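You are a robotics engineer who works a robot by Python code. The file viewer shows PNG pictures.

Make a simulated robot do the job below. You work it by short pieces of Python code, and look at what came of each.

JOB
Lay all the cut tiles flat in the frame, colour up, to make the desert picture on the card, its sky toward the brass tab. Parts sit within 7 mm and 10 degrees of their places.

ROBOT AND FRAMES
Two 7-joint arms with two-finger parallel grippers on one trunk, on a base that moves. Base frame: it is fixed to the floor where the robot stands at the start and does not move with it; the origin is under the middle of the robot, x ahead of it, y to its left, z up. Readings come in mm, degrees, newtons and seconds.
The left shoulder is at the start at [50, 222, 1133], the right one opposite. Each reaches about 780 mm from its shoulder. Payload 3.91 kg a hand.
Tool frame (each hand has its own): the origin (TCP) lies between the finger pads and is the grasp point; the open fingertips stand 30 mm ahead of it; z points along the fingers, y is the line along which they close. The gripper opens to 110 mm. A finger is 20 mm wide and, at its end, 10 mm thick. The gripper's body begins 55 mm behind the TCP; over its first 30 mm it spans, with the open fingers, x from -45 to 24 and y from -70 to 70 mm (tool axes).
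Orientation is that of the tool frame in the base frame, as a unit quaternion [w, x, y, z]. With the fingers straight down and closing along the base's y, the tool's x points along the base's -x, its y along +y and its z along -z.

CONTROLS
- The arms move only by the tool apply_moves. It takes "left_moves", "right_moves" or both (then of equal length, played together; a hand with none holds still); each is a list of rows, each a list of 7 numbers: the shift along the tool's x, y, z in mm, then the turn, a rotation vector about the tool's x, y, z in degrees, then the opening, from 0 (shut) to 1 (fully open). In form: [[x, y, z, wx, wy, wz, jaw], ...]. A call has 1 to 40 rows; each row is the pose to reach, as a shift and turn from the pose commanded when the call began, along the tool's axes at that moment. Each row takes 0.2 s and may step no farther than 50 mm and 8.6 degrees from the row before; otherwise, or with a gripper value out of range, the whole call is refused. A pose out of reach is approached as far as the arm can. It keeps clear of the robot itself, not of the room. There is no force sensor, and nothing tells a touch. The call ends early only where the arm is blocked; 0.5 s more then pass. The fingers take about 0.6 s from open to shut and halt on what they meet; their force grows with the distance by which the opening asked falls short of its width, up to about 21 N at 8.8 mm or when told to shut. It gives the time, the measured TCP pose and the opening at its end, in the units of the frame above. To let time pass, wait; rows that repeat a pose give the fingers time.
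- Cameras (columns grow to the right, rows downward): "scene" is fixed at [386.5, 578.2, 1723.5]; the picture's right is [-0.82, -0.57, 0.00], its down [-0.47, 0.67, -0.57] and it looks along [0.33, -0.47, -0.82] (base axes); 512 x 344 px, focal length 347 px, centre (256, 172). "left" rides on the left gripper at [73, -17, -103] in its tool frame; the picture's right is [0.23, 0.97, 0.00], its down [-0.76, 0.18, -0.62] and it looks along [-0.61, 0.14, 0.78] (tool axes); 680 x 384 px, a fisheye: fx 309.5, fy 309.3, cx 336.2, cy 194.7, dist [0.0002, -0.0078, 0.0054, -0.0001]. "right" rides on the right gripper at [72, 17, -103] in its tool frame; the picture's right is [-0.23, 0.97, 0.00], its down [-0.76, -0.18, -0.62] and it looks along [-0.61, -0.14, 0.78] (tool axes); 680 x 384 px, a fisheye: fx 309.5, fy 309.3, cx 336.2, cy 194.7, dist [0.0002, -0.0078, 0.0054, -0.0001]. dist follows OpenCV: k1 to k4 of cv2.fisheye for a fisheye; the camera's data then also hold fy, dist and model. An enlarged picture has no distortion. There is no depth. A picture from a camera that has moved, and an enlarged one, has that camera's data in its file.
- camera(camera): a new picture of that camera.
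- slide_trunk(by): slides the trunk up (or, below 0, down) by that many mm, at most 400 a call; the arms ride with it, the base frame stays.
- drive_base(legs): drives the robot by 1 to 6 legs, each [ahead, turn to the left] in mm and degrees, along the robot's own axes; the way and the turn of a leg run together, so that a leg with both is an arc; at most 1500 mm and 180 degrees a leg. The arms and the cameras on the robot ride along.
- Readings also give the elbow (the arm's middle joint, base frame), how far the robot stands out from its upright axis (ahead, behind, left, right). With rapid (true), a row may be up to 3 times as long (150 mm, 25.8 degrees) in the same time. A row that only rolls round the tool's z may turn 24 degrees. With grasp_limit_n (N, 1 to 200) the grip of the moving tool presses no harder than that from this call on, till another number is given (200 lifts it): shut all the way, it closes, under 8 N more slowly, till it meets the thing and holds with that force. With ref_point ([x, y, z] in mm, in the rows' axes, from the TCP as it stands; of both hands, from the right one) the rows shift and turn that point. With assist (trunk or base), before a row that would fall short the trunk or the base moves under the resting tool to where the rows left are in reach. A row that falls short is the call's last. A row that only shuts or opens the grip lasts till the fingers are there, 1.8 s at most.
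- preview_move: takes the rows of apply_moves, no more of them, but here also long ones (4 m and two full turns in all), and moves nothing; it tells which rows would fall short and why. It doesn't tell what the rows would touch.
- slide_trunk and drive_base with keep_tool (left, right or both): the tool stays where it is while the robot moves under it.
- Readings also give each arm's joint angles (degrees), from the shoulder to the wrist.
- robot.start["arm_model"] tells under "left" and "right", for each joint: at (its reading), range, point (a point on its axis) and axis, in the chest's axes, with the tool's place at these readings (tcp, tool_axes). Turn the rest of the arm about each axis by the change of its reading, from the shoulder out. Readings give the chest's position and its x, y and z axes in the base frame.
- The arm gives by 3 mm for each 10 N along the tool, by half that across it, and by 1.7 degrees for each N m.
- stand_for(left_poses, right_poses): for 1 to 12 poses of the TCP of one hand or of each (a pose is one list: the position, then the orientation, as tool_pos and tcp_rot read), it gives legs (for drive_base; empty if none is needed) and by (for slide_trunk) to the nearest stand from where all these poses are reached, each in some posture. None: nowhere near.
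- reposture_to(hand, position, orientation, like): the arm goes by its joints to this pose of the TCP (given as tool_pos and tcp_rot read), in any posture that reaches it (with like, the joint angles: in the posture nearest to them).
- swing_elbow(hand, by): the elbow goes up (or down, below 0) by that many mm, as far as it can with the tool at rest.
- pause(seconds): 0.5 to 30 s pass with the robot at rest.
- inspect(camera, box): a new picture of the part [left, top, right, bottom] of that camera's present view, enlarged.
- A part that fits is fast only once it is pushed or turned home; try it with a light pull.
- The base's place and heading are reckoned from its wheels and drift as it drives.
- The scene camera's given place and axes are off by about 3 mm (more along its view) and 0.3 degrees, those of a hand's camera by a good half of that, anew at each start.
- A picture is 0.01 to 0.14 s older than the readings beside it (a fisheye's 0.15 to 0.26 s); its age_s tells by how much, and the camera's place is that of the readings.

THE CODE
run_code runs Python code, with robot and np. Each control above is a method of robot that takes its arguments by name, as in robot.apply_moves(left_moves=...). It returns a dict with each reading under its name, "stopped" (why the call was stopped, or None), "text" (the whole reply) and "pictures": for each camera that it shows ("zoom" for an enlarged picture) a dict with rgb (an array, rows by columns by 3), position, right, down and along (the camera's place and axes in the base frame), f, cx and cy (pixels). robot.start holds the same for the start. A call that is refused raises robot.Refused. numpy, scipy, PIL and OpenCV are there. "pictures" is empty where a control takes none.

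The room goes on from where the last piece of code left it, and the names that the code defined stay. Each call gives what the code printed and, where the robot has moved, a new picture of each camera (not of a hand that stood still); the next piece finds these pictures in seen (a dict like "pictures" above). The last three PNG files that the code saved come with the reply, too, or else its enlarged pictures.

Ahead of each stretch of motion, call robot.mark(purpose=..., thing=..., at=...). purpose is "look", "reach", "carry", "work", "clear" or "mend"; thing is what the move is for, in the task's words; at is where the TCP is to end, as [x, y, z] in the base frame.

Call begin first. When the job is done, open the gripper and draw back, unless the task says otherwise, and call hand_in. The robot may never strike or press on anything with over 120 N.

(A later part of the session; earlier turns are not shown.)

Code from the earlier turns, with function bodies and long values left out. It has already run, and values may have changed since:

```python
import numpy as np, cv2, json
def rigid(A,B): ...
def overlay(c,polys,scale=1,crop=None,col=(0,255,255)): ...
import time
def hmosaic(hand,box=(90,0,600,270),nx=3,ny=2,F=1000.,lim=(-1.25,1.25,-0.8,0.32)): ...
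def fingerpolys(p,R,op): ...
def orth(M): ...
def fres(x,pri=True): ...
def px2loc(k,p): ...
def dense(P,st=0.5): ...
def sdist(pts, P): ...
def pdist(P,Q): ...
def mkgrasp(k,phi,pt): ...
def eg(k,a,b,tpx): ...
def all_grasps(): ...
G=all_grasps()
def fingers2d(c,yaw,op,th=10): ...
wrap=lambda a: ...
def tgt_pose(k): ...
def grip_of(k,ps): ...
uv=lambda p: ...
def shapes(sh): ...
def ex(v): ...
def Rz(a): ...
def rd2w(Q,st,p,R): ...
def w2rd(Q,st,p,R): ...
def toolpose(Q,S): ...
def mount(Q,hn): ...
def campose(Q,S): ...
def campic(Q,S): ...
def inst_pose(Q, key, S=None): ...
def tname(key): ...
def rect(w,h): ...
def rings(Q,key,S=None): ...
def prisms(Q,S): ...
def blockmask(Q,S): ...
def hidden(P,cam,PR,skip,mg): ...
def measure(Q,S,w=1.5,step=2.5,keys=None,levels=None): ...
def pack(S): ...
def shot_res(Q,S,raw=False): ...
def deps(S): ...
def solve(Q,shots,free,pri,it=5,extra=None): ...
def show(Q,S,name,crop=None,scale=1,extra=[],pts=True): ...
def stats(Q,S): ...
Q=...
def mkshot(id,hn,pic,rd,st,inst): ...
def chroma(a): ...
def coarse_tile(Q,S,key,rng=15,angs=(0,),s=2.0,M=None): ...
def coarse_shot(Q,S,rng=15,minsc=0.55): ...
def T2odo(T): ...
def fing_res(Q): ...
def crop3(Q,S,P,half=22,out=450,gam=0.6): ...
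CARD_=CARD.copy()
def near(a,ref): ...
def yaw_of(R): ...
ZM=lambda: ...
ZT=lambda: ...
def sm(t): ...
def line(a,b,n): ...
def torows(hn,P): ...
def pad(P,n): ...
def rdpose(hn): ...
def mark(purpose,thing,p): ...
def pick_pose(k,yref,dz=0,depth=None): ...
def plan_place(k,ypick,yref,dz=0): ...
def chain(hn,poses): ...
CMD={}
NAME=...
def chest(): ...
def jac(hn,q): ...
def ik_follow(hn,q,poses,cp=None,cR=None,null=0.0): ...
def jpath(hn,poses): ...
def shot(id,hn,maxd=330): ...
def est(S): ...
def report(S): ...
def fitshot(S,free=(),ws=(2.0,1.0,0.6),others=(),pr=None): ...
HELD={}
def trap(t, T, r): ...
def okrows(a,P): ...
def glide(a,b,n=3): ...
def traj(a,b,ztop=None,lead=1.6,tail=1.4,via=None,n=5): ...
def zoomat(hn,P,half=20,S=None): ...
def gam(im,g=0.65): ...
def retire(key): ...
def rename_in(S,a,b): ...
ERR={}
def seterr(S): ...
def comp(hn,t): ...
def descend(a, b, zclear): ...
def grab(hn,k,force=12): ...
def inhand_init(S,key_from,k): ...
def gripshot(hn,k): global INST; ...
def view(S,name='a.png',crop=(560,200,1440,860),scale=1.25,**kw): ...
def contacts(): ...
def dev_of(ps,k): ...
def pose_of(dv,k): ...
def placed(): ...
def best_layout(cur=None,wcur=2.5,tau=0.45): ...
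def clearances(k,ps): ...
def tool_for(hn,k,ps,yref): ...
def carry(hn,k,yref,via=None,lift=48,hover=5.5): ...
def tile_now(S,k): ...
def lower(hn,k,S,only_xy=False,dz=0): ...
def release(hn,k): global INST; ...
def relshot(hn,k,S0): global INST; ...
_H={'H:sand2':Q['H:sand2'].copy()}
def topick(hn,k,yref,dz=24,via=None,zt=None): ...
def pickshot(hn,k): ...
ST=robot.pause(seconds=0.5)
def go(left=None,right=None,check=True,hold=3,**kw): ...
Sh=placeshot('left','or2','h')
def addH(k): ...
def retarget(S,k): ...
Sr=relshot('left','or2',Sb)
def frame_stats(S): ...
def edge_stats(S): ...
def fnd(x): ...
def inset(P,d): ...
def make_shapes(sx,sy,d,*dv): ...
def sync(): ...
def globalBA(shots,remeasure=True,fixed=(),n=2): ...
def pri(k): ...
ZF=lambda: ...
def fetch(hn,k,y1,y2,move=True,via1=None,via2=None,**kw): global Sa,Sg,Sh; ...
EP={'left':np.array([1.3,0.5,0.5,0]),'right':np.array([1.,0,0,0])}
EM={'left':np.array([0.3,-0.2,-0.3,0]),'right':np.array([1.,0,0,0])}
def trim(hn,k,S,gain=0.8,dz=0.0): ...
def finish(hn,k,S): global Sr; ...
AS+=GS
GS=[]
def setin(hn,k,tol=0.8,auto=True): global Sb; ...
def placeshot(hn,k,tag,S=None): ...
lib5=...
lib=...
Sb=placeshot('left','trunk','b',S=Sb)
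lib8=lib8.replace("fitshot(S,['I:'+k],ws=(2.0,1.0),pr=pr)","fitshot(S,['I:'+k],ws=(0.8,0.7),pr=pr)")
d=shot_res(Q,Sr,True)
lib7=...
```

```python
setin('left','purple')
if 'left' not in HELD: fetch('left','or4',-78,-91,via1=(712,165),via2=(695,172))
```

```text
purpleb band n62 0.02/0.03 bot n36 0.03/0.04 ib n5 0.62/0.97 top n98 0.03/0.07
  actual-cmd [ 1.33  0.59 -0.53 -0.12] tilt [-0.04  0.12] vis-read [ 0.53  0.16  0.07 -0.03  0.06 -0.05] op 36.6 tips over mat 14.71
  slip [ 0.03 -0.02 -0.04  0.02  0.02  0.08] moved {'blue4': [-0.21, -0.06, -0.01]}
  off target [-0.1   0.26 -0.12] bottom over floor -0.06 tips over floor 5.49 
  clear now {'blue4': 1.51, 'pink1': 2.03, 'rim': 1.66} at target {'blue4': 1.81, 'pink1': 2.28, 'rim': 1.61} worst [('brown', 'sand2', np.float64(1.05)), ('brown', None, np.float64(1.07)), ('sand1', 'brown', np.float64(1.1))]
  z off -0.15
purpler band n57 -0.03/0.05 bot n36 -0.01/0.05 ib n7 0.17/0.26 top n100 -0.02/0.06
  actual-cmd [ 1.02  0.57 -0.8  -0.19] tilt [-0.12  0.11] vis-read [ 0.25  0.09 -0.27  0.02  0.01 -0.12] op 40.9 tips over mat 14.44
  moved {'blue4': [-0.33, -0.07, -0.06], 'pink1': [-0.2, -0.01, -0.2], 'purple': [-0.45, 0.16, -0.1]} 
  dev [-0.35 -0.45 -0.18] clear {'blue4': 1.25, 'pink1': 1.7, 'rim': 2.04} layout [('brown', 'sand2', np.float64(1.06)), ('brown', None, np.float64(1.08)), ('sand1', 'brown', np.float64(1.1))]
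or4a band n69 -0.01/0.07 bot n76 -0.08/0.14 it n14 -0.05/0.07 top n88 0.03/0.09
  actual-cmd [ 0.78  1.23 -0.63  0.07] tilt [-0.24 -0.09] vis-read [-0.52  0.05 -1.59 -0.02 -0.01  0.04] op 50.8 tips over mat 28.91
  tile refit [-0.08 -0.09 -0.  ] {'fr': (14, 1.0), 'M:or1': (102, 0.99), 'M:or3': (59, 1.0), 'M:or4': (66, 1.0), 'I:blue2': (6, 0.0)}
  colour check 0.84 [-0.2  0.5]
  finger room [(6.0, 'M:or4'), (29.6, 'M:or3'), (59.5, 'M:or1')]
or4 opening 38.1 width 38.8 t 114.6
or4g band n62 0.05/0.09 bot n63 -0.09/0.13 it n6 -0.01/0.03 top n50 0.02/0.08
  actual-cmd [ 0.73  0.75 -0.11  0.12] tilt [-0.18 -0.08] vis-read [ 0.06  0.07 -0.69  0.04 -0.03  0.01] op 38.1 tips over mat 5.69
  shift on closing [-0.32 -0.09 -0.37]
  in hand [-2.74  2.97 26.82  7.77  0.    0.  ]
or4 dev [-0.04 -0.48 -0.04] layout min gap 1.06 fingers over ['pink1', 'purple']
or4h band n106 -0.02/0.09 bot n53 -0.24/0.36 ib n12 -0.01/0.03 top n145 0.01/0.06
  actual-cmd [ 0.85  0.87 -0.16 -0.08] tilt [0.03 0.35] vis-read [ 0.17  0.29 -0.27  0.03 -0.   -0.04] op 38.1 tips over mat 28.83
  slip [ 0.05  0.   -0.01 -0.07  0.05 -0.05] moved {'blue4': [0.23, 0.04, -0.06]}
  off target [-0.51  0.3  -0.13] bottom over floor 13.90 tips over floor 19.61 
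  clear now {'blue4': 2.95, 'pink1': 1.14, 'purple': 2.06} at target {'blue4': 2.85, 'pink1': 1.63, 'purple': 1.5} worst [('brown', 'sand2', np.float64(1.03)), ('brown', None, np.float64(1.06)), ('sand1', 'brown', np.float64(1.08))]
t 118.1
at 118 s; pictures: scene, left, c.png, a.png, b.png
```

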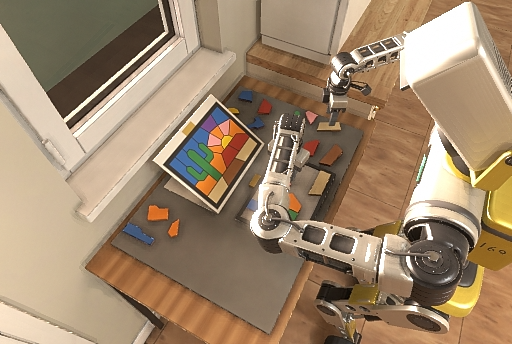

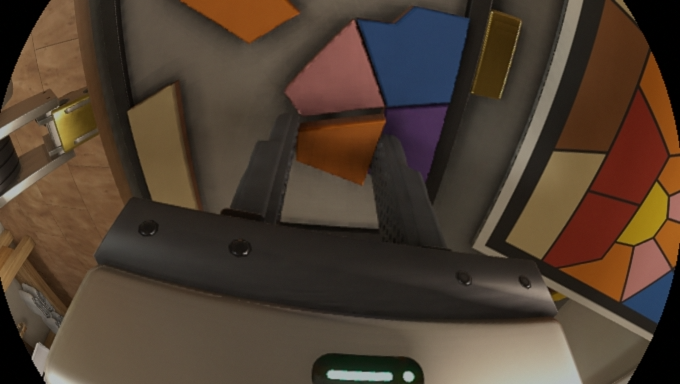

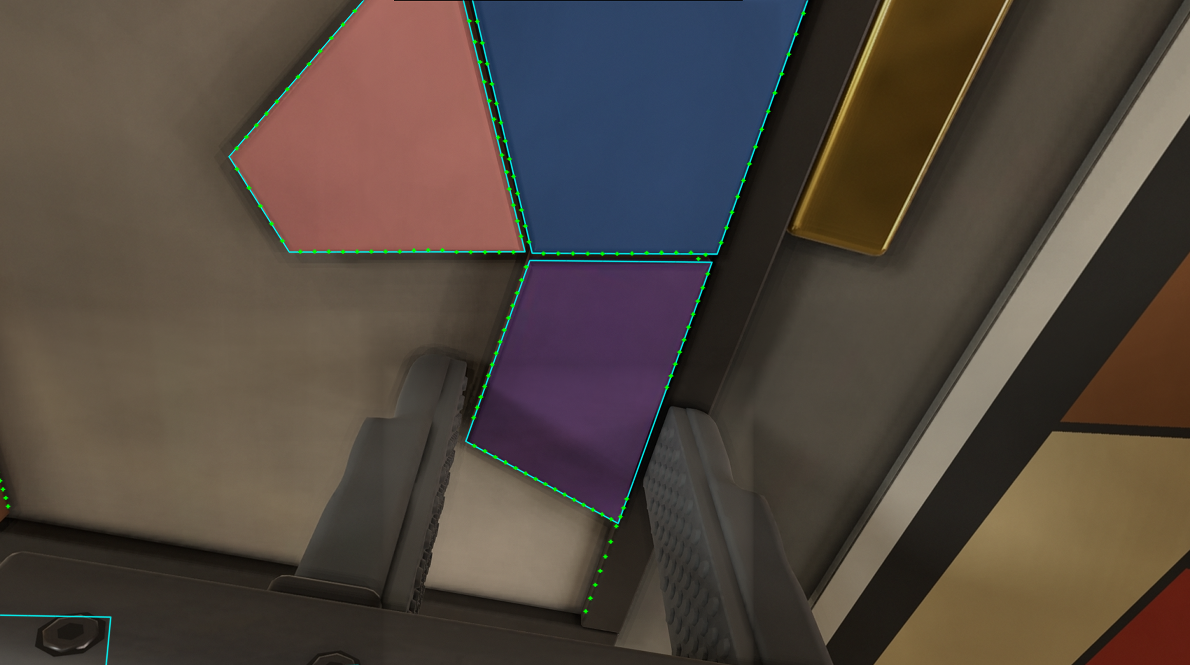

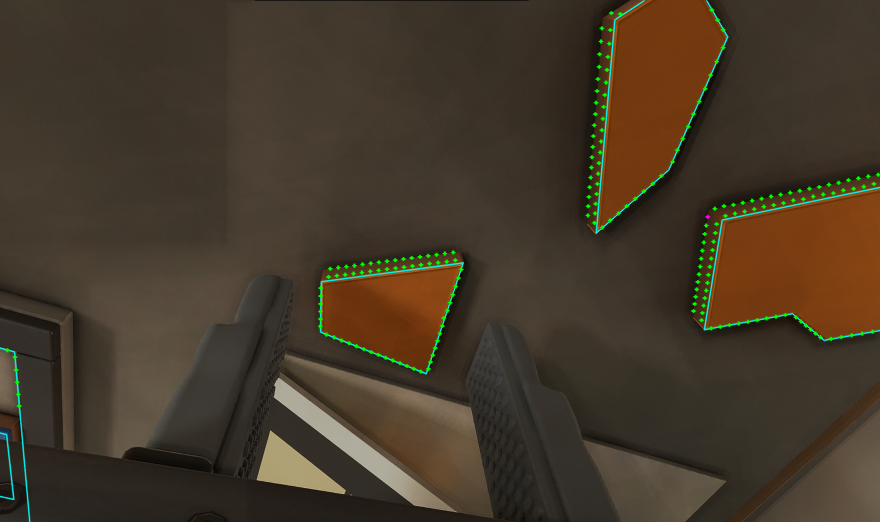

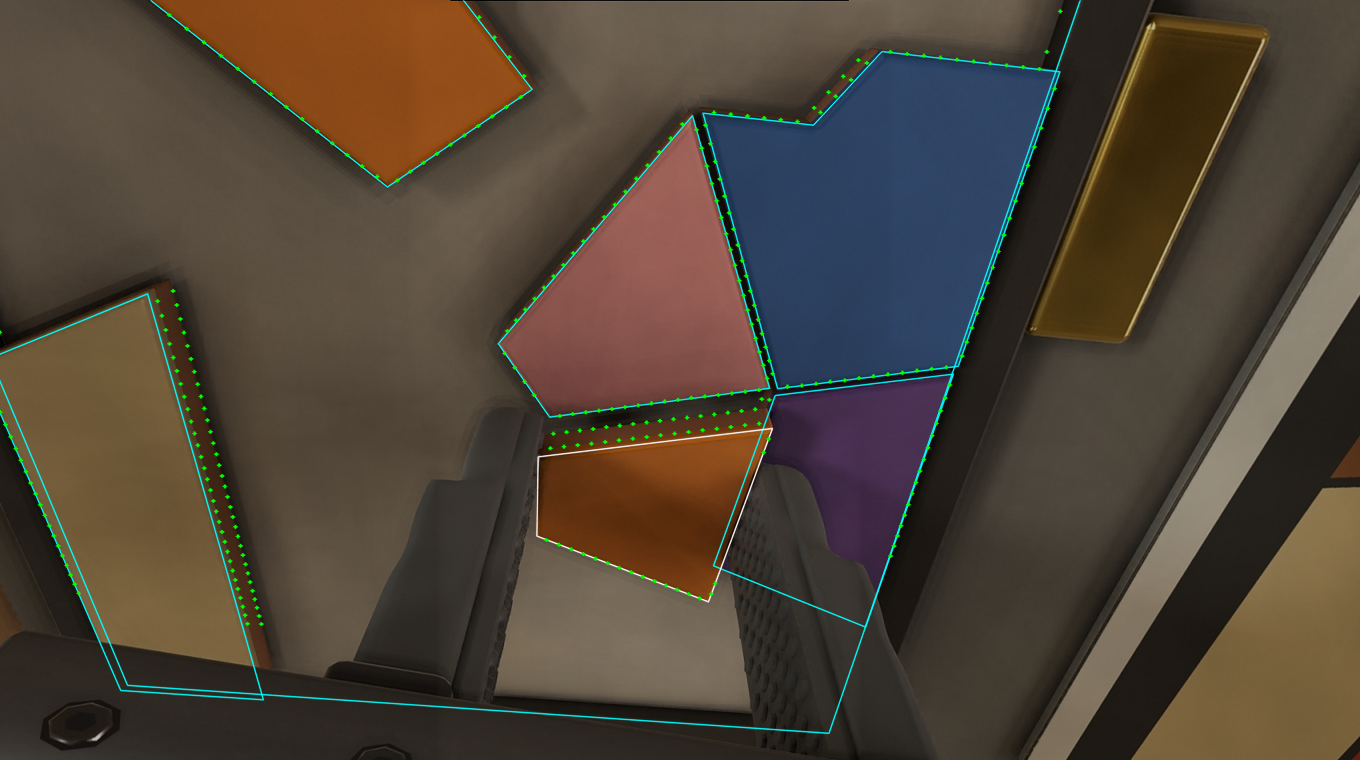

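```python
def refit(n=1,fixed=(),remeasure=False):
    global AS,GS
    AS+=[s for s in GS if not any(s is a for a in AS)];GS=[];t0=time.time()
    old={k:dev_of(Q['I:'+k],k) for k in placed()}
    sd=globalBA(AS,n=n,remeasure=remeasure,fixed=fixed)
    print('zi',Q['zi'].round(2),{k:dev_of(Q['I:'+k],k).round(2).tolist() for k in placed()},'%.0fs'%(time.time()-t0))
    bad=[(S['id'],round(float(np.mean(np.abs(shot_res(Q,S,True))<0.35)),2)) for S in AS[5:]];print([b for b in bad if b[1]<0.93])
refit();retarget(Sh,'or4');addH('or4')
setin('left','or4')
```

```text
{'shape': [259.79, 179.72, 0.7, 0.0, -0.28, 0.16], 'thk': [8.74, 2.54], 'zm': [813.17], 'frd': [261.42, 181.66, 12.0, 7.9, 13.47], 'fr': [607.38, 82.67, -82.81], 'mt:left': [-1.33, 0.16, -0.31, -0.06, -0.11, 0.16], 'mt:right': [1.04, 1.33, -1.78, 0.02, -0.0, -0.21], 'fing': [0.62, -0.03]}
zi [1.17] {'sand2': [-1.26, -0.12, 0.25], 'or2': [-0.2, 0.49, -0.11], 'blue2': [0.24, -0.68, 0.07], 'armL': [-0.13, -0.44, -0.43], 'blue4': [-0.31, 0.45, 0.08], 'trunk': [-0.44, -0.63, -0.25], 'pink1': [-0.38, 0.34, 0.44], 'purple': [-0.14, -0.11, -0.23]} 10s
[('blue2g', 0.84)]
retarget [-0.51  0.39 -0.29] 14.0 {'blue4': 2.89, 'pink1': 1.57, 'purple': 1.46} [('brown', None, np.float64(1.0)), ('brown', 'sand2', np.float64(1.01)), ('sand1', 'brown', np.float64(1.04))]
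or4b band n102 -0.01/0.05 bot n33 -0.15/0.22 ib n10 -0.02/0.04 top n139 0.01/0.05
  actual-cmd [ 1.06  0.13 -0.37  0.14] tilt [ 0.28 -0.1 ] vis-read [-0.46  0.59  0.03  0.01  0.07 -0.03] op 38.1 tips over mat 19.42
  slip [ 0.    0.02 -0.01  0.03 -0.01 -0.01] moved {}
  off target [ 0.25 -0.47  0.23] bottom over floor 4.78 tips over floor 10.35 
  clear now {'blue4': 3.06, 'pink1': 2.19, 'purple': 1.17} at target {'blue4': 2.8, 'pink1': 1.59, 'purple': 1.49} worst [('brown', None, np.float64(1.0)), ('brown', 'sand2', np.float64(1.01)), ('sand1', 'brown', np.float64(1.04))]
  z off -0.34
or4r band n101 -0.00/0.03 bot n33 -0.15/0.23 ib n10 -0.03/0.06 top n147 0.01/0.04
  actual-cmd [ 1.14  0.14 -0.36  0.15] tilt [ 0.29 -0.08] vis-read [-0.44  0.55 -0.01  0.02  0.09 -0.02] op 42.1 tips over mat 19.43
  moved {'or4': [0.21, -0.08, -0.0]} 
  dev [0.68 0.17 0.24] clear {'blue4': 3.05, 'pink1': 2.28, 'purple': 1.02} layout [('brown', None, np.float64(1.0)), ('brown', 'sand2', np.float64(1.01)), ('sand1', 'brown', np.float64(1.04))]
at 120 s; pictures: scene, left, b.png, c.png
```

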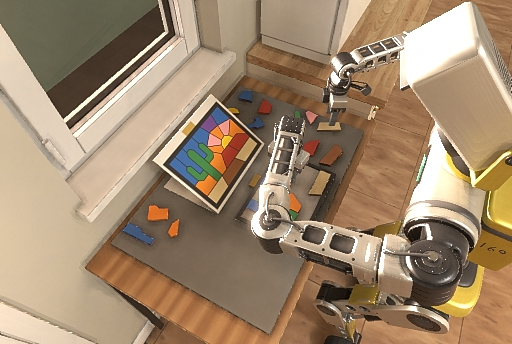

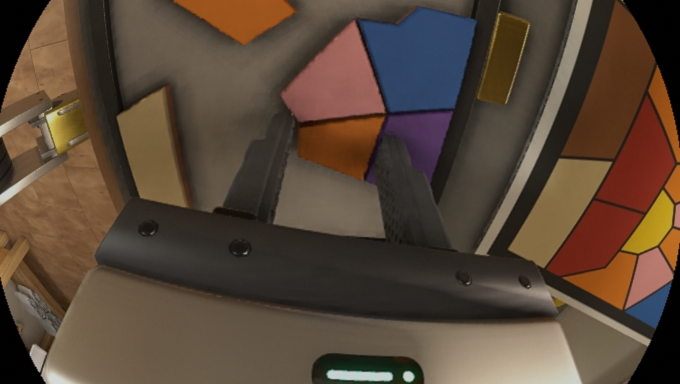

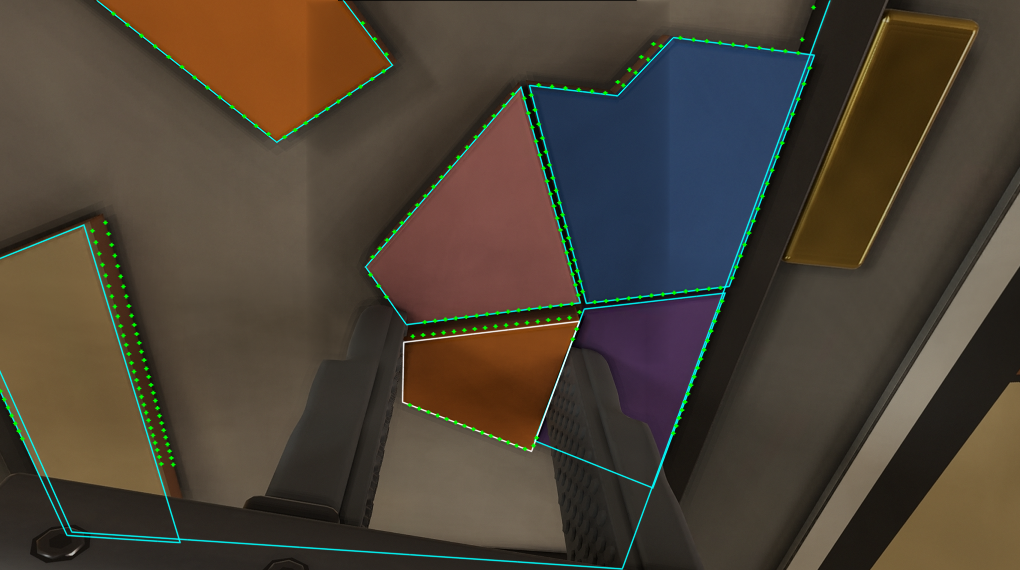

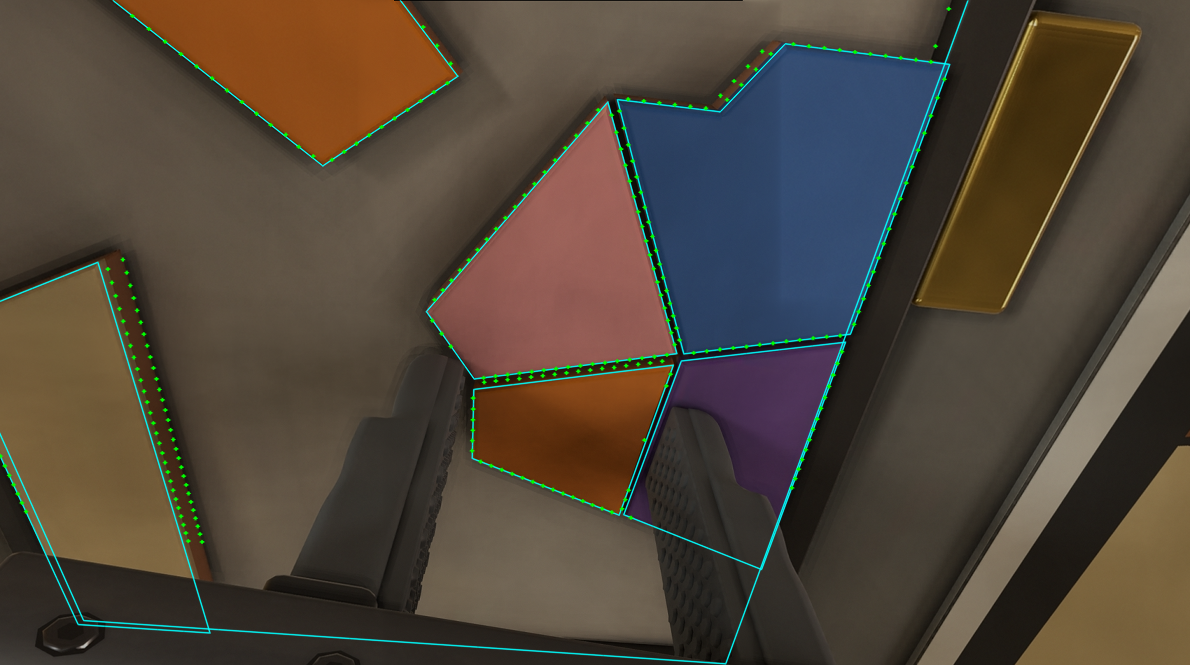

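```python
EB={'left':[np.array([1.2,0.5,0.0,0.05])],'right':[]}
_lower=lower
def lower(hn,k,S,**kw):
    if EB[hn]:
        m=np.mean(EB[hn][-5:],0);ERR[hn]=ERR[hn]+(m-ERR[hn])*np.array([0.55,0.55,0.2,0.5])*min(1,len(EB[hn])/2+(hn=='left'))
    _lower(hn,k,S,**kw)
park=np.array([722,375,ZF()+10+40+30,-54,G['or3']['w']+12])
mark('clear',NAME['or4'],park)
go(left=traj(CMD['left'],park,lead=1.8),hold=0)
fetch('right','sand1',36,-83,move=False)
```

```text
sand1a band n56 0.02/0.03 bot n69 0.01/0.04 it n2 0.09/0.13 top n176 0.02/0.04
  actual-cmd [ 1.52  0.77  0.23 -0.07] tilt [0.07 0.2 ] vis-read [ 0.44  0.42  0.14 -0.   -0.06 -0.04] op 46.8 tips over mat 44.74
  tile refit [0.02 0.07 0.03] {'fr': (2, 1.0), 'M:pink2': (43, 1.0), 'M:red2': (65, 1.0), 'M:sand1': (98, 1.0), 'M:brown': (95, 1.0)}
  colour check 0.98 [0. 0.]
  finger room [(6.1, 'M:sand1'), (30.9, 'M:pink2'), (45.9, 'M:brown')]
sand1 opening 33.9 width 34.7 t 126.5
sand1g band n24 0.01/0.02 bot n48 0.01/0.05 top n81 0.04/0.06
  actual-cmd [1.22 0.39 0.18 0.17] tilt [0.03 0.24] vis-read [ 0.91  1.    0.42  0.05 -0.02 -0.05] op 33.9 tips over mat 4.99
  shift on closing [-0.05  0.01  0.06]
  in hand [-0.52  0.6  26.25 -0.18  0.    0.  ]
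sand1 dev [-0.26 -0.34 -0.15] layout min gap 0.94 fingers over []
sand1h band n63 0.03/0.05 bot n58 -0.05/0.10 ib n10 -0.01/0.09 it n29 -0.01/0.05 top n143 0.02/0.06
  actual-cmd [ 0.37  0.16 -0.01  0.26] tilt [ 0.37 -0.01] vis-read [-0.03  0.32 -0.26  0.02  0.09 -0.12] op 33.9 tips over mat 27.65
  slip [-0.01 -0.06 -0.07 -0.04 -0.13  0.05] moved {}
  off target [-0.65  0.32  0.2 ] bottom over floor 13.65 tips over floor 18.58 
  clear now {'trunk': 1.65, 'rim': 0.56} at target {'trunk': 1.2, 'rim': 1.13} worst [('brown', 'sand2', np.float64(0.94)), ('sand1', 'brown', np.float64(0.96)), ('brown', None, np.float64(0.98))]
t 131.6
at 132 s; pictures: scene, right, left, a.png, b.png
```

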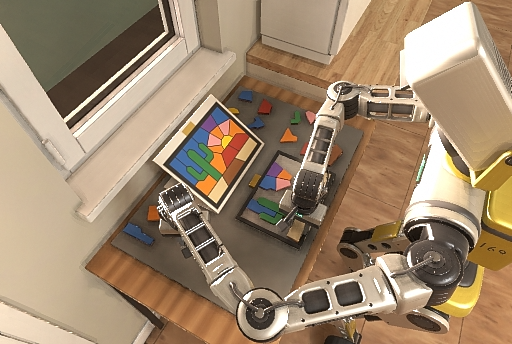

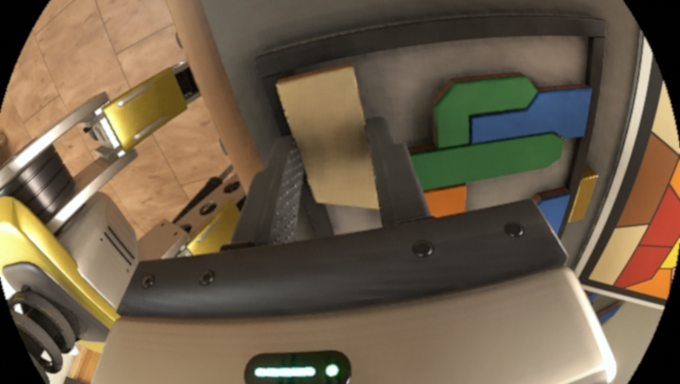

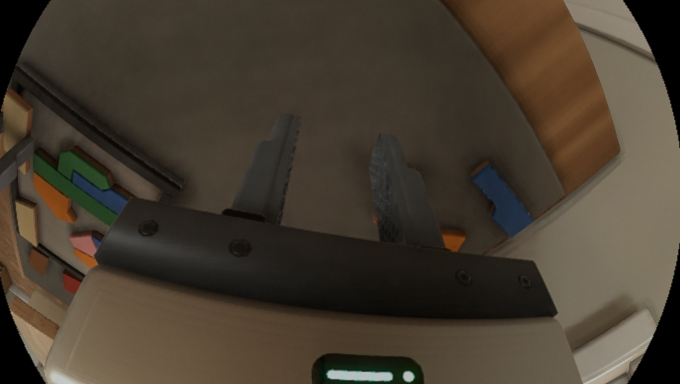

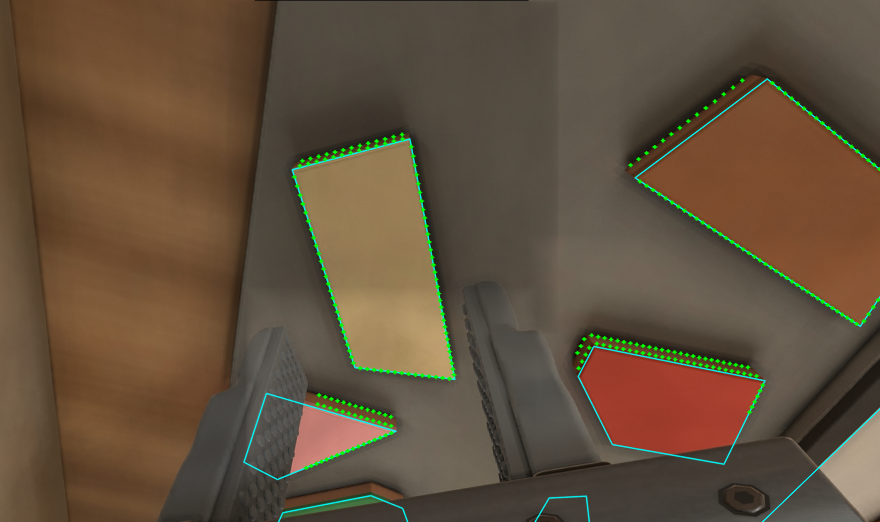

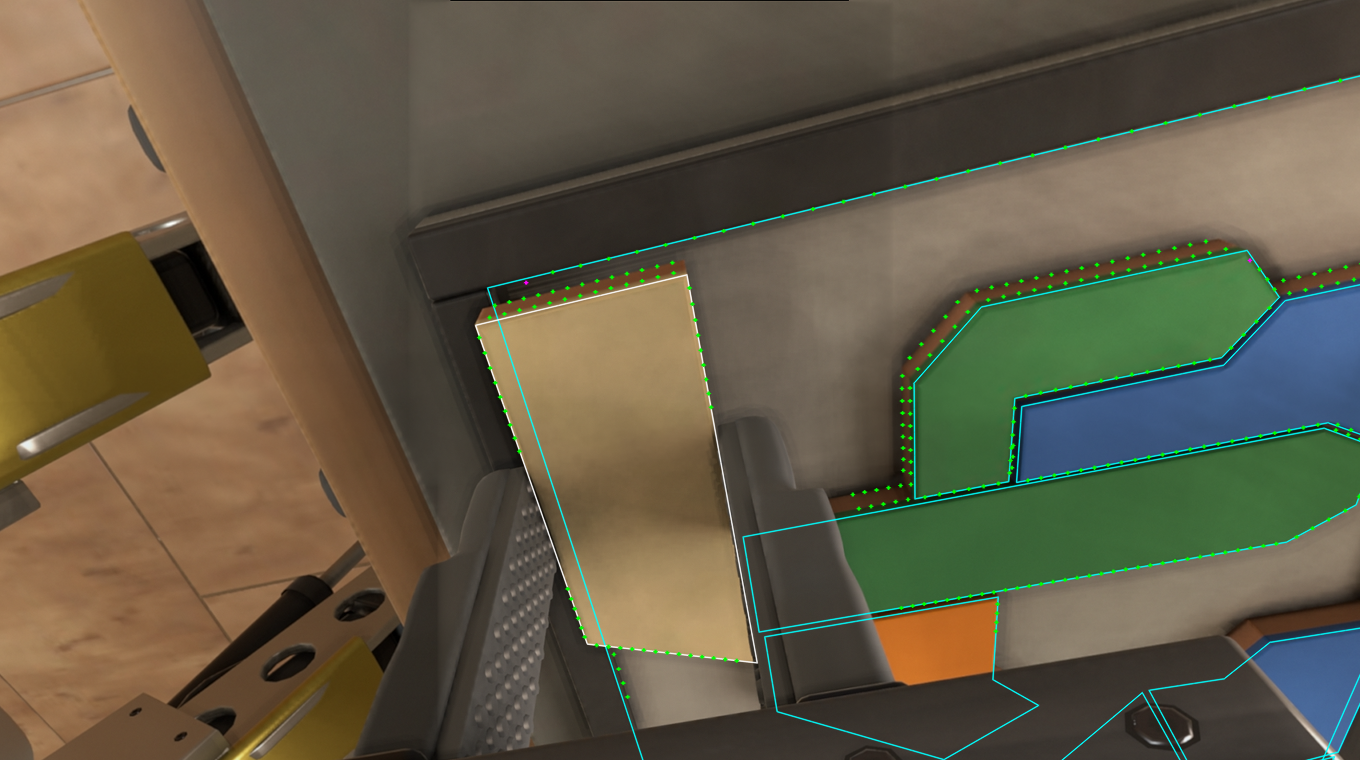

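```python
ERR['right']=ERR['right']+0.3*(np.array([1.0,0.2,0,0.1])-ERR['right'])
setin('right','sand1',auto=False);print(dev_of(tile_now(Sb,'sand1')[0],'sand1'))
```

```text
sand1b band n57 0.03/0.05 bot n41 -0.10/0.14 ib n3 -0.05/0.07 it n28 0.02/0.05 top n136 0.01/0.05
  actual-cmd [-0.04 -0.15  0.13 -0.13] tilt [ 0.01 -0.29] vis-read [-0.54 -0.5   0.28 -0.02  0.03 -0.08] op 33.9 tips over mat 14.22
  slip [ 0.01 -0.   -0.05 -0.02 -0.08  0.07] moved {}
  off target [-0.45 -0.3  -0.35] bottom over floor 0.29 tips over floor 5.15 
  clear now {'trunk': 1.79, 'rim': 0.43} at target {'trunk': 1.17, 'rim': 1.1} worst [('brown', 'sand2', np.float64(0.94)), ('sand1', 'brown', np.float64(0.96)), ('brown', None, np.float64(0.96))]
  z off 0.18
NOT RELEASED, off 0.70
[-0.01970507 -0.8807747  -0.49305309]
at 133 s; pictures: scene, right, b.png
```

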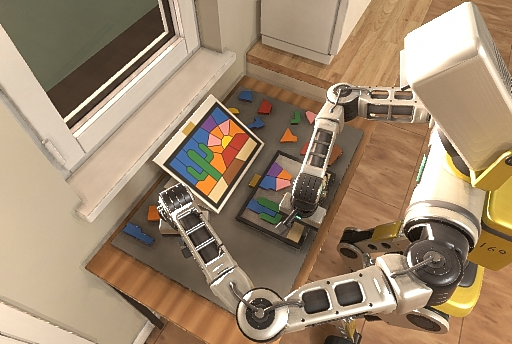

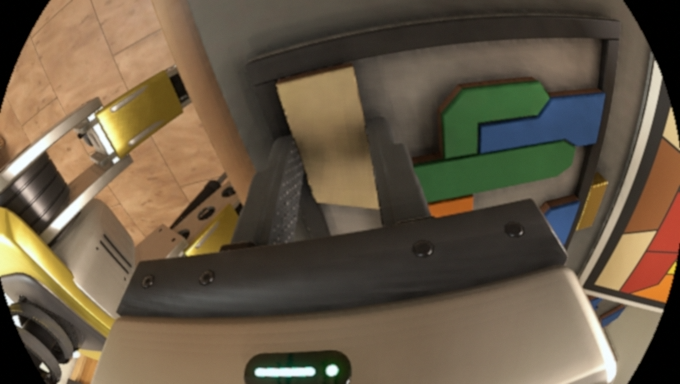

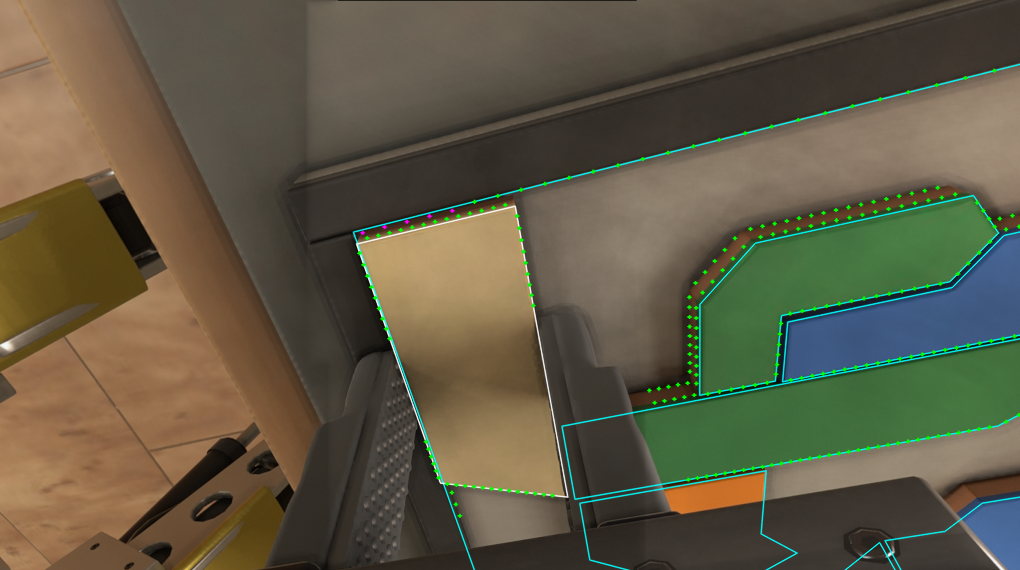

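```python
EB['right'].append(ERR['right'].copy())
Sb['tgt']=pose_of(np.array([-1.05,-0.8,-0.2]),'sand1');trim('right','sand1',Sb,gain=1.0)
Sb=placeshot('right','sand1','b2');print(dev_of(tile_now(Sb,'sand1')[0],'sand1'))
finish('right','sand1',Sb)
```

```text
trim [0.08 1.04 0.   0.29]
sand1b2 band n61 0.01/0.05 bot n42 -0.11/0.16 ib n3 -0.09/0.13 it n21 -0.01/0.03 top n136 0.01/0.06
  actual-cmd [ 0.32 -0.14  0.21  0.13] tilt [ 0.01 -0.2 ] vis-read [ 0.41  0.59  0.6  -0.01 -0.01 -0.06] op 33.9 tips over mat 14.31
  slip [ 0.01 -0.   -0.04 -0.03 -0.04  0.07] moved {}
  off target [-0.03  0.75  0.19] bottom over floor 0.41 tips over floor 5.24 
  clear now {'trunk': 0.94, 'rim': 0.48} at target {'trunk': 1.15, 'rim': 1.08} worst [('brown', 'sand2', np.float64(0.94)), ('brown', None, np.float64(0.95)), ('sand1', 'brown', np.float64(0.95))]
[-1.01721527 -0.34945849  0.03593483]
sand1r band n55 0.02/0.09 bot n40 -0.10/0.15 ib n3 -0.03/0.04 it n21 0.00/0.05 top n135 0.00/0.06
  actual-cmd [ 0.17 -0.04  0.23  0.18] tilt [ 0.02 -0.22] vis-read [ 0.27  0.67  0.53 -0.03 -0.03 -0.02] op 38.2 tips over mat 14.33
  moved {} 
  dev [-1.04 -0.42  0.21] clear {'trunk': 0.8, 'rim': 0.41} layout [('brown', None, np.float64(0.97)), ('or1', 'sand1', np.float64(1.05)), ('trunk', 'brown', np.float64(1.11))]
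at 135 s; pictures: scene, right, c.png
```

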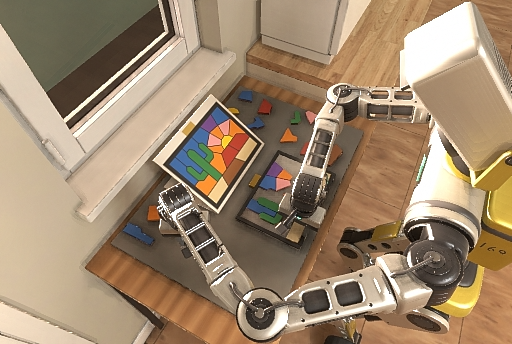

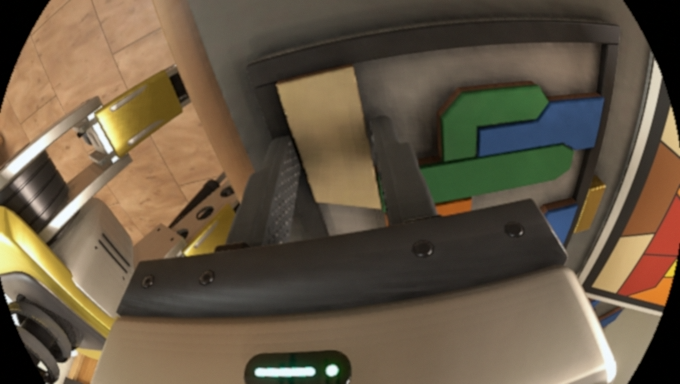

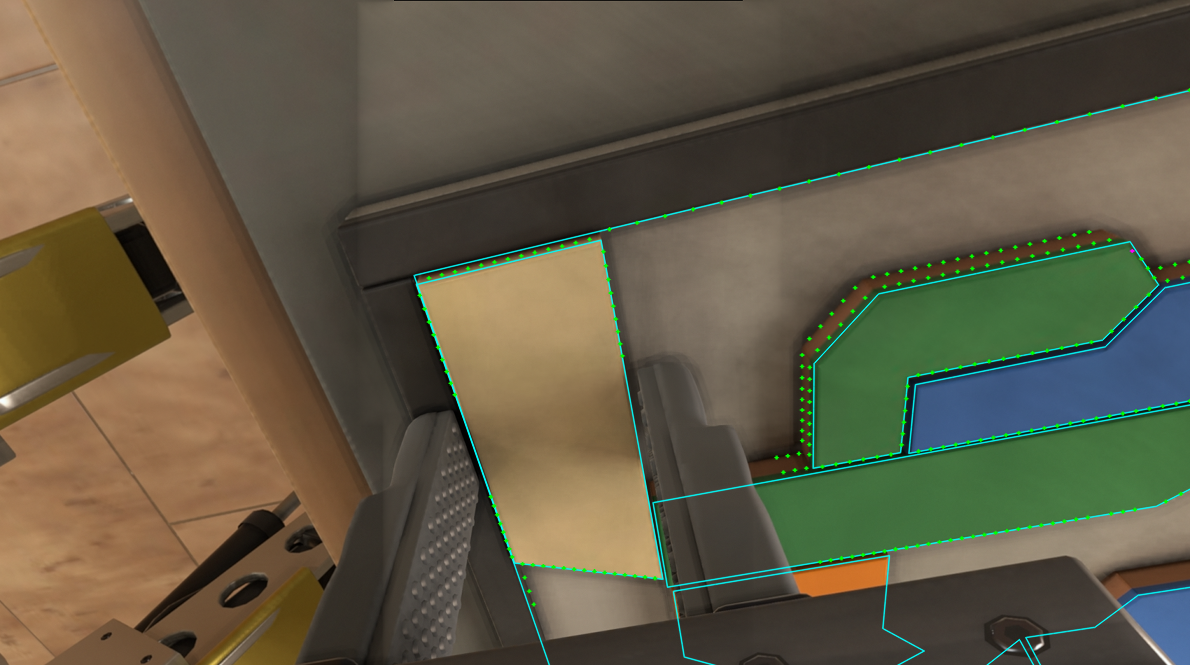

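```python
refit();seterr(Sr);EP['right']=np.array([0.1,0,0.1,0.]);EM['right']=np.array([1.2,0.4,0.1,0])
a=pick_pose('brown',-95,24);b=plan_place('brown',a[3],-263,14);t=chain('right',[a,pick_pose('brown',-95),a+[0,0,24,0,0],b+[0,0,20,0,0],b,plan_place('brown',a[3],-263)+[0,0,0,-3,0]]);print(t)
if 'every row' in t: fetch('right','brown',-95,-263);print(ST['text'])
```

```text
{'shape': [259.84, 179.88, 0.69, 0.04, -0.07, 0.24], 'thk': [8.73, 2.54], 'zm': [813.15], 'frd': [261.44, 181.61, 12.0, 7.94, 13.39], 'fr': [607.36, 82.57, -82.82], 'mt:left': [-1.28, 0.13, -0.37, -0.06, -0.12, 0.16], 'mt:right': [1.05, 1.55, -1.87, 0.06, 0.01, -0.14], 'fing': [0.66, -0.03]}
zi [1.11] {'sand2': [-1.22, -0.12, 0.27], 'or2': [-0.16, 0.45, -0.08], 'blue2': [0.2, -0.69, 0.12], 'armL': [-0.18, -0.49, -0.41], 'blue4': [-0.3, 0.45, 0.1], 'trunk': [-0.34, -0.74, -0.14], 'pink1': [-0.35, 0.37, 0.45], 'purple': [-0.08, -0.03, -0.14], 'or4': [0.68, 0.13, 0.22], 'sand1': [-1.08, -0.21, 0.09]} 8s
[('blue2g', 0.85)]
every row is in reach
browna band n58 0.05/0.10 bot n42 0.01/0.06 ib n1 -0.04/0.06 it n6 -0.04/0.06 top n126 0.04/0.06
  actual-cmd [ 0.93 -0.46 -0.68 -0.06] tilt [-0.   -0.07] vis-read [-0.01  0.15 -0.24 -0.03 -0.07 -0.01] op 46.4 tips over mat 28.75
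  tile refit [ 0.1  -0.16 -0.01] {'fr': (7, 1.0), 'M:or5': (30, 1.0), 'M:armR': (7, 0.71), 'M:pink2': (18, 1.0), 'M:red2': (84, 1.0), 'M:brown': (83, 1.0), 'I:sand2': (4, 1.0)}
  colour check 0.92 [-0.5  0.5]
  finger room [(5.9, 'M:brown'), (22.8, 'M:red2'), (93.8, 'M:or5')]
brown opening 34.1 width 34.7 t 141.2
browng band n40 0.01/0.02 bot n45 0.02/0.05 ib n1 0.02/0.03 it n7 -0.02/0.03 top n83 0.01/0.03
  actual-cmd [ 0.59  0.06 -0.3  -0.06] tilt [ 0.01 -0.03] vis-read [ 0.61  0.18 -0.25  0.   -0.05  0.  ] op 34.1 tips over mat 5.40
  shift on closing [-0.26  0.04 -0.03]
  in hand [ -0.47   1.13  26.68 179.97   0.     0.  ]
brown dev [-1.22 -0.41  0.14] layout min gap 0.98 fingers over ['or2']
brownh band n90 -0.01/0.09 bot n77 -0.04/0.07 ib n9 -0.11/0.16 top n174 0.02/0.06
  actual-cmd [ 0.62 -0.1  -0.04  0.16] tilt [0.04 0.15] vis-read [-0.15  0.8  -0.27  0.07 -0.02 -0.05] op 34.1 tips over mat 27.80
  slip [-0.09  0.02 -0.04 -0.01 -0.07  0.06] moved {'sand2': [0.05, -0.29, -0.11]}
  off target [0.23 0.12 0.06] bottom over floor 13.40 tips over floor 18.75 
  clear now {'sand2': 1.49, 'or2': 1.89, 'trunk': 0.93, 'sand1': 1.39, 'rim': 1.21} at target {'sand2': 1.54, 'or2': 2.12, 'trunk': 1.13, 'sand1': 1.54, 'rim': 1.02} worst [('brown', None, np.float64(1.01)), ('or1', 'sand1', np.float64(1.01)), ('blue2', 'blue3', np.float64(1.08))]
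t 148.7
t: 148.7
left_tool_pos: [722.6, 375.2, 901.6]
left_tcp_rot: [0.001, 0.452, 0.892, -0.002]
left_opening: 37.3
left_joint angles: [77.3, 43.2, -76.4, 72.2, 79.9, -91.7, -33.0]
left_elbow: [446.9, 459.3, 1088.1]
right_tool_pos: [535.7, 81.2, 871.0]
right_tcp_rot: [0.001, 0.751, -0.66, -0.001]
right_opening: 34.1
right_joint angles: [128.3, -14.2, -137.9, 109.4, -50.3, 32.3, 173.0]
right_elbow: [519.1, -84.7, 1298.3]
right joints allow a turn about the tool's z of: [0.0, -360.0]
trunk travel left (down, up): [-375.0, 107.0]
robot x, y, heading: [223.2, 17.2, 7.0]
stands out: [600.0, 293.0, 478.0, 293.0]
chest position: [224.6, 16.3, 1132.1]
chest axes: [[0.9924, 0.1231, 0.0], [-0.1231, 0.9924, 0.0], [0.0, 0.0, 1.0]]
at 149 s; pictures: scene, right, a.png, b.png
```

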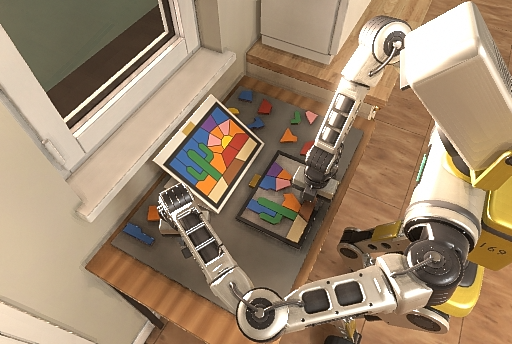

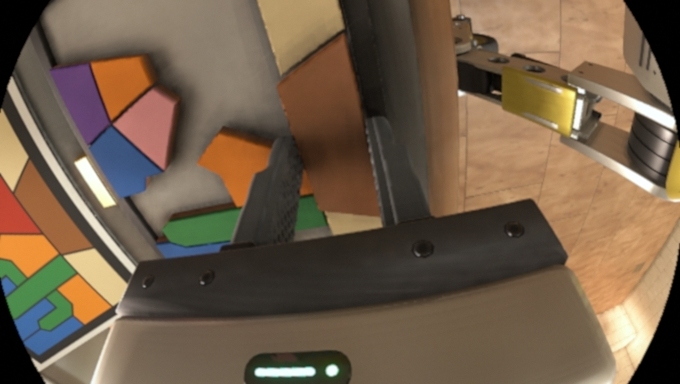

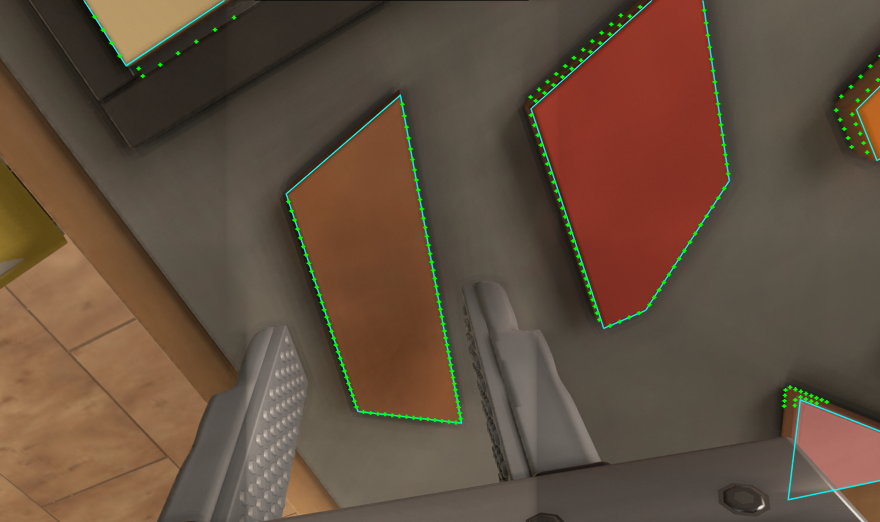

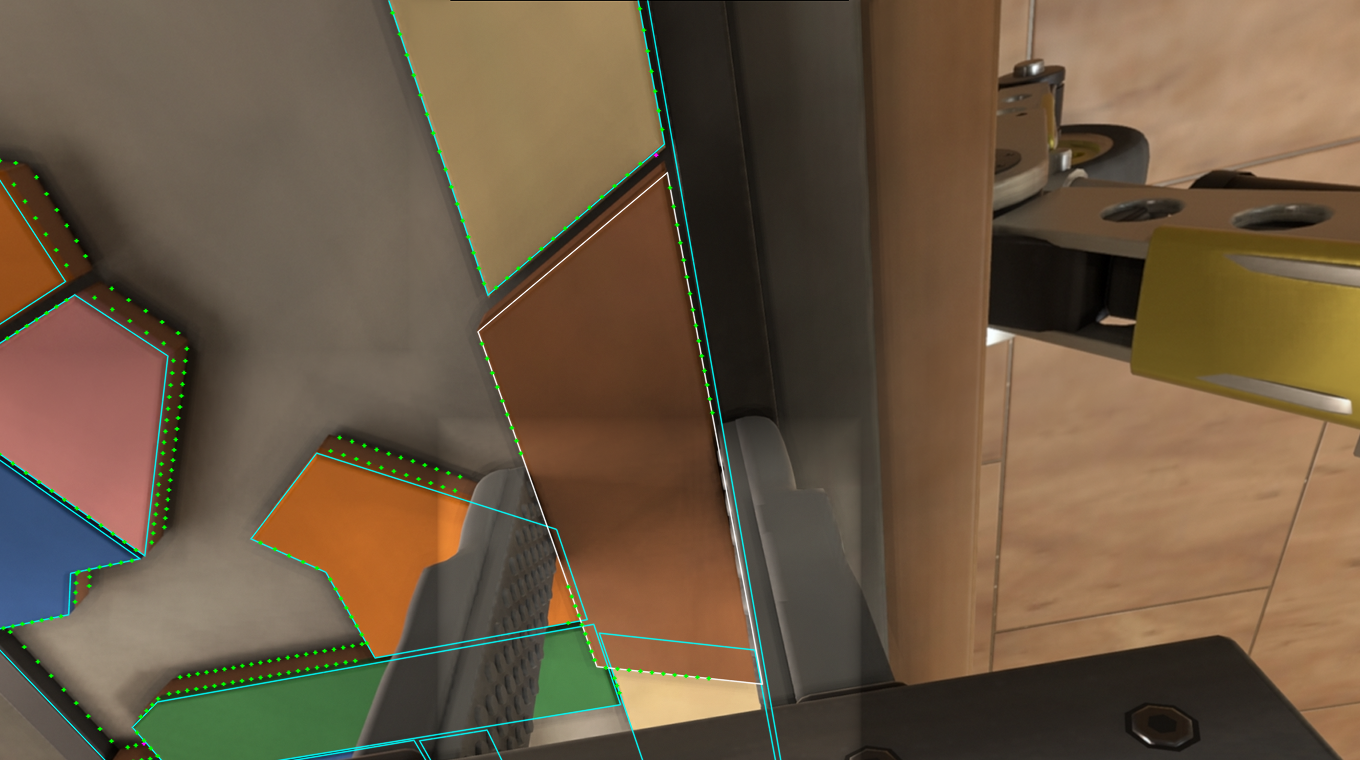

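```python
_eb=EB['right'];EB['right']=[];ERR['right'][:2]-=0.5*Sh['off'][:2]
setin('right','brown');EB['right']=_eb
```

```text
brownb band n79 -0.01/0.08 bot n77 -0.01/0.09 ib n9 -0.10/0.15 top n161 0.02/0.05
  actual-cmd [ 0.61 -0.08 -0.24  0.25] tilt [0.08 0.15] vis-read [ 0.57  1.48 -0.13  0.07  0.01  0.01] op 34.1 tips over mat 19.52
  slip [-0.03  0.01 -0.02  0.04 -0.03  0.05] moved {}
  off target [-0.01  0.21  0.13] bottom over floor 5.14 tips over floor 10.48 
  clear now {'sand2': 1.71, 'or2': 2.07, 'trunk': 1.23, 'sand1': 1.42, 'rim': 0.95} at target {'sand2': 1.6, 'or2': 2.06, 'trunk': 1.16, 'sand1': 1.59, 'rim': 1.05} worst [('or1', 'sand1', np.float64(1.01)), ('brown', None, np.float64(1.04)), ('blue2', 'blue3', np.float64(1.06))]
  z off -0.20
brownr band n85 -0.01/0.06 bot n75 -0.00/0.09 ib n9 -0.10/0.14 top n177 0.03/0.08
  actual-cmd [ 0.42 -0.33 -0.24 -0.09] tilt [0.08 0.14] vis-read [-0.24  1.   -0.55  0.12  0.06 -0.15] op 38.4 tips over mat 19.52
  moved {'sand2': [0.13, -0.21, 0.04], 'brown': [-0.3, 0.35, -0.22]} 
  dev [-1.63 -0.57  0.06] clear {'sand2': 2.46, 'or2': 2.32, 'trunk': 1.34, 'sand1': 1.05, 'rim': 0.89} layout [('blue2', 'blue3', np.float64(1.02)), ('blue3', 'blue4', np.float64(1.04)), ('or1', 'sand1', np.float64(1.06))]
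at 151 s; pictures: scene, right, b.png, c.png
```

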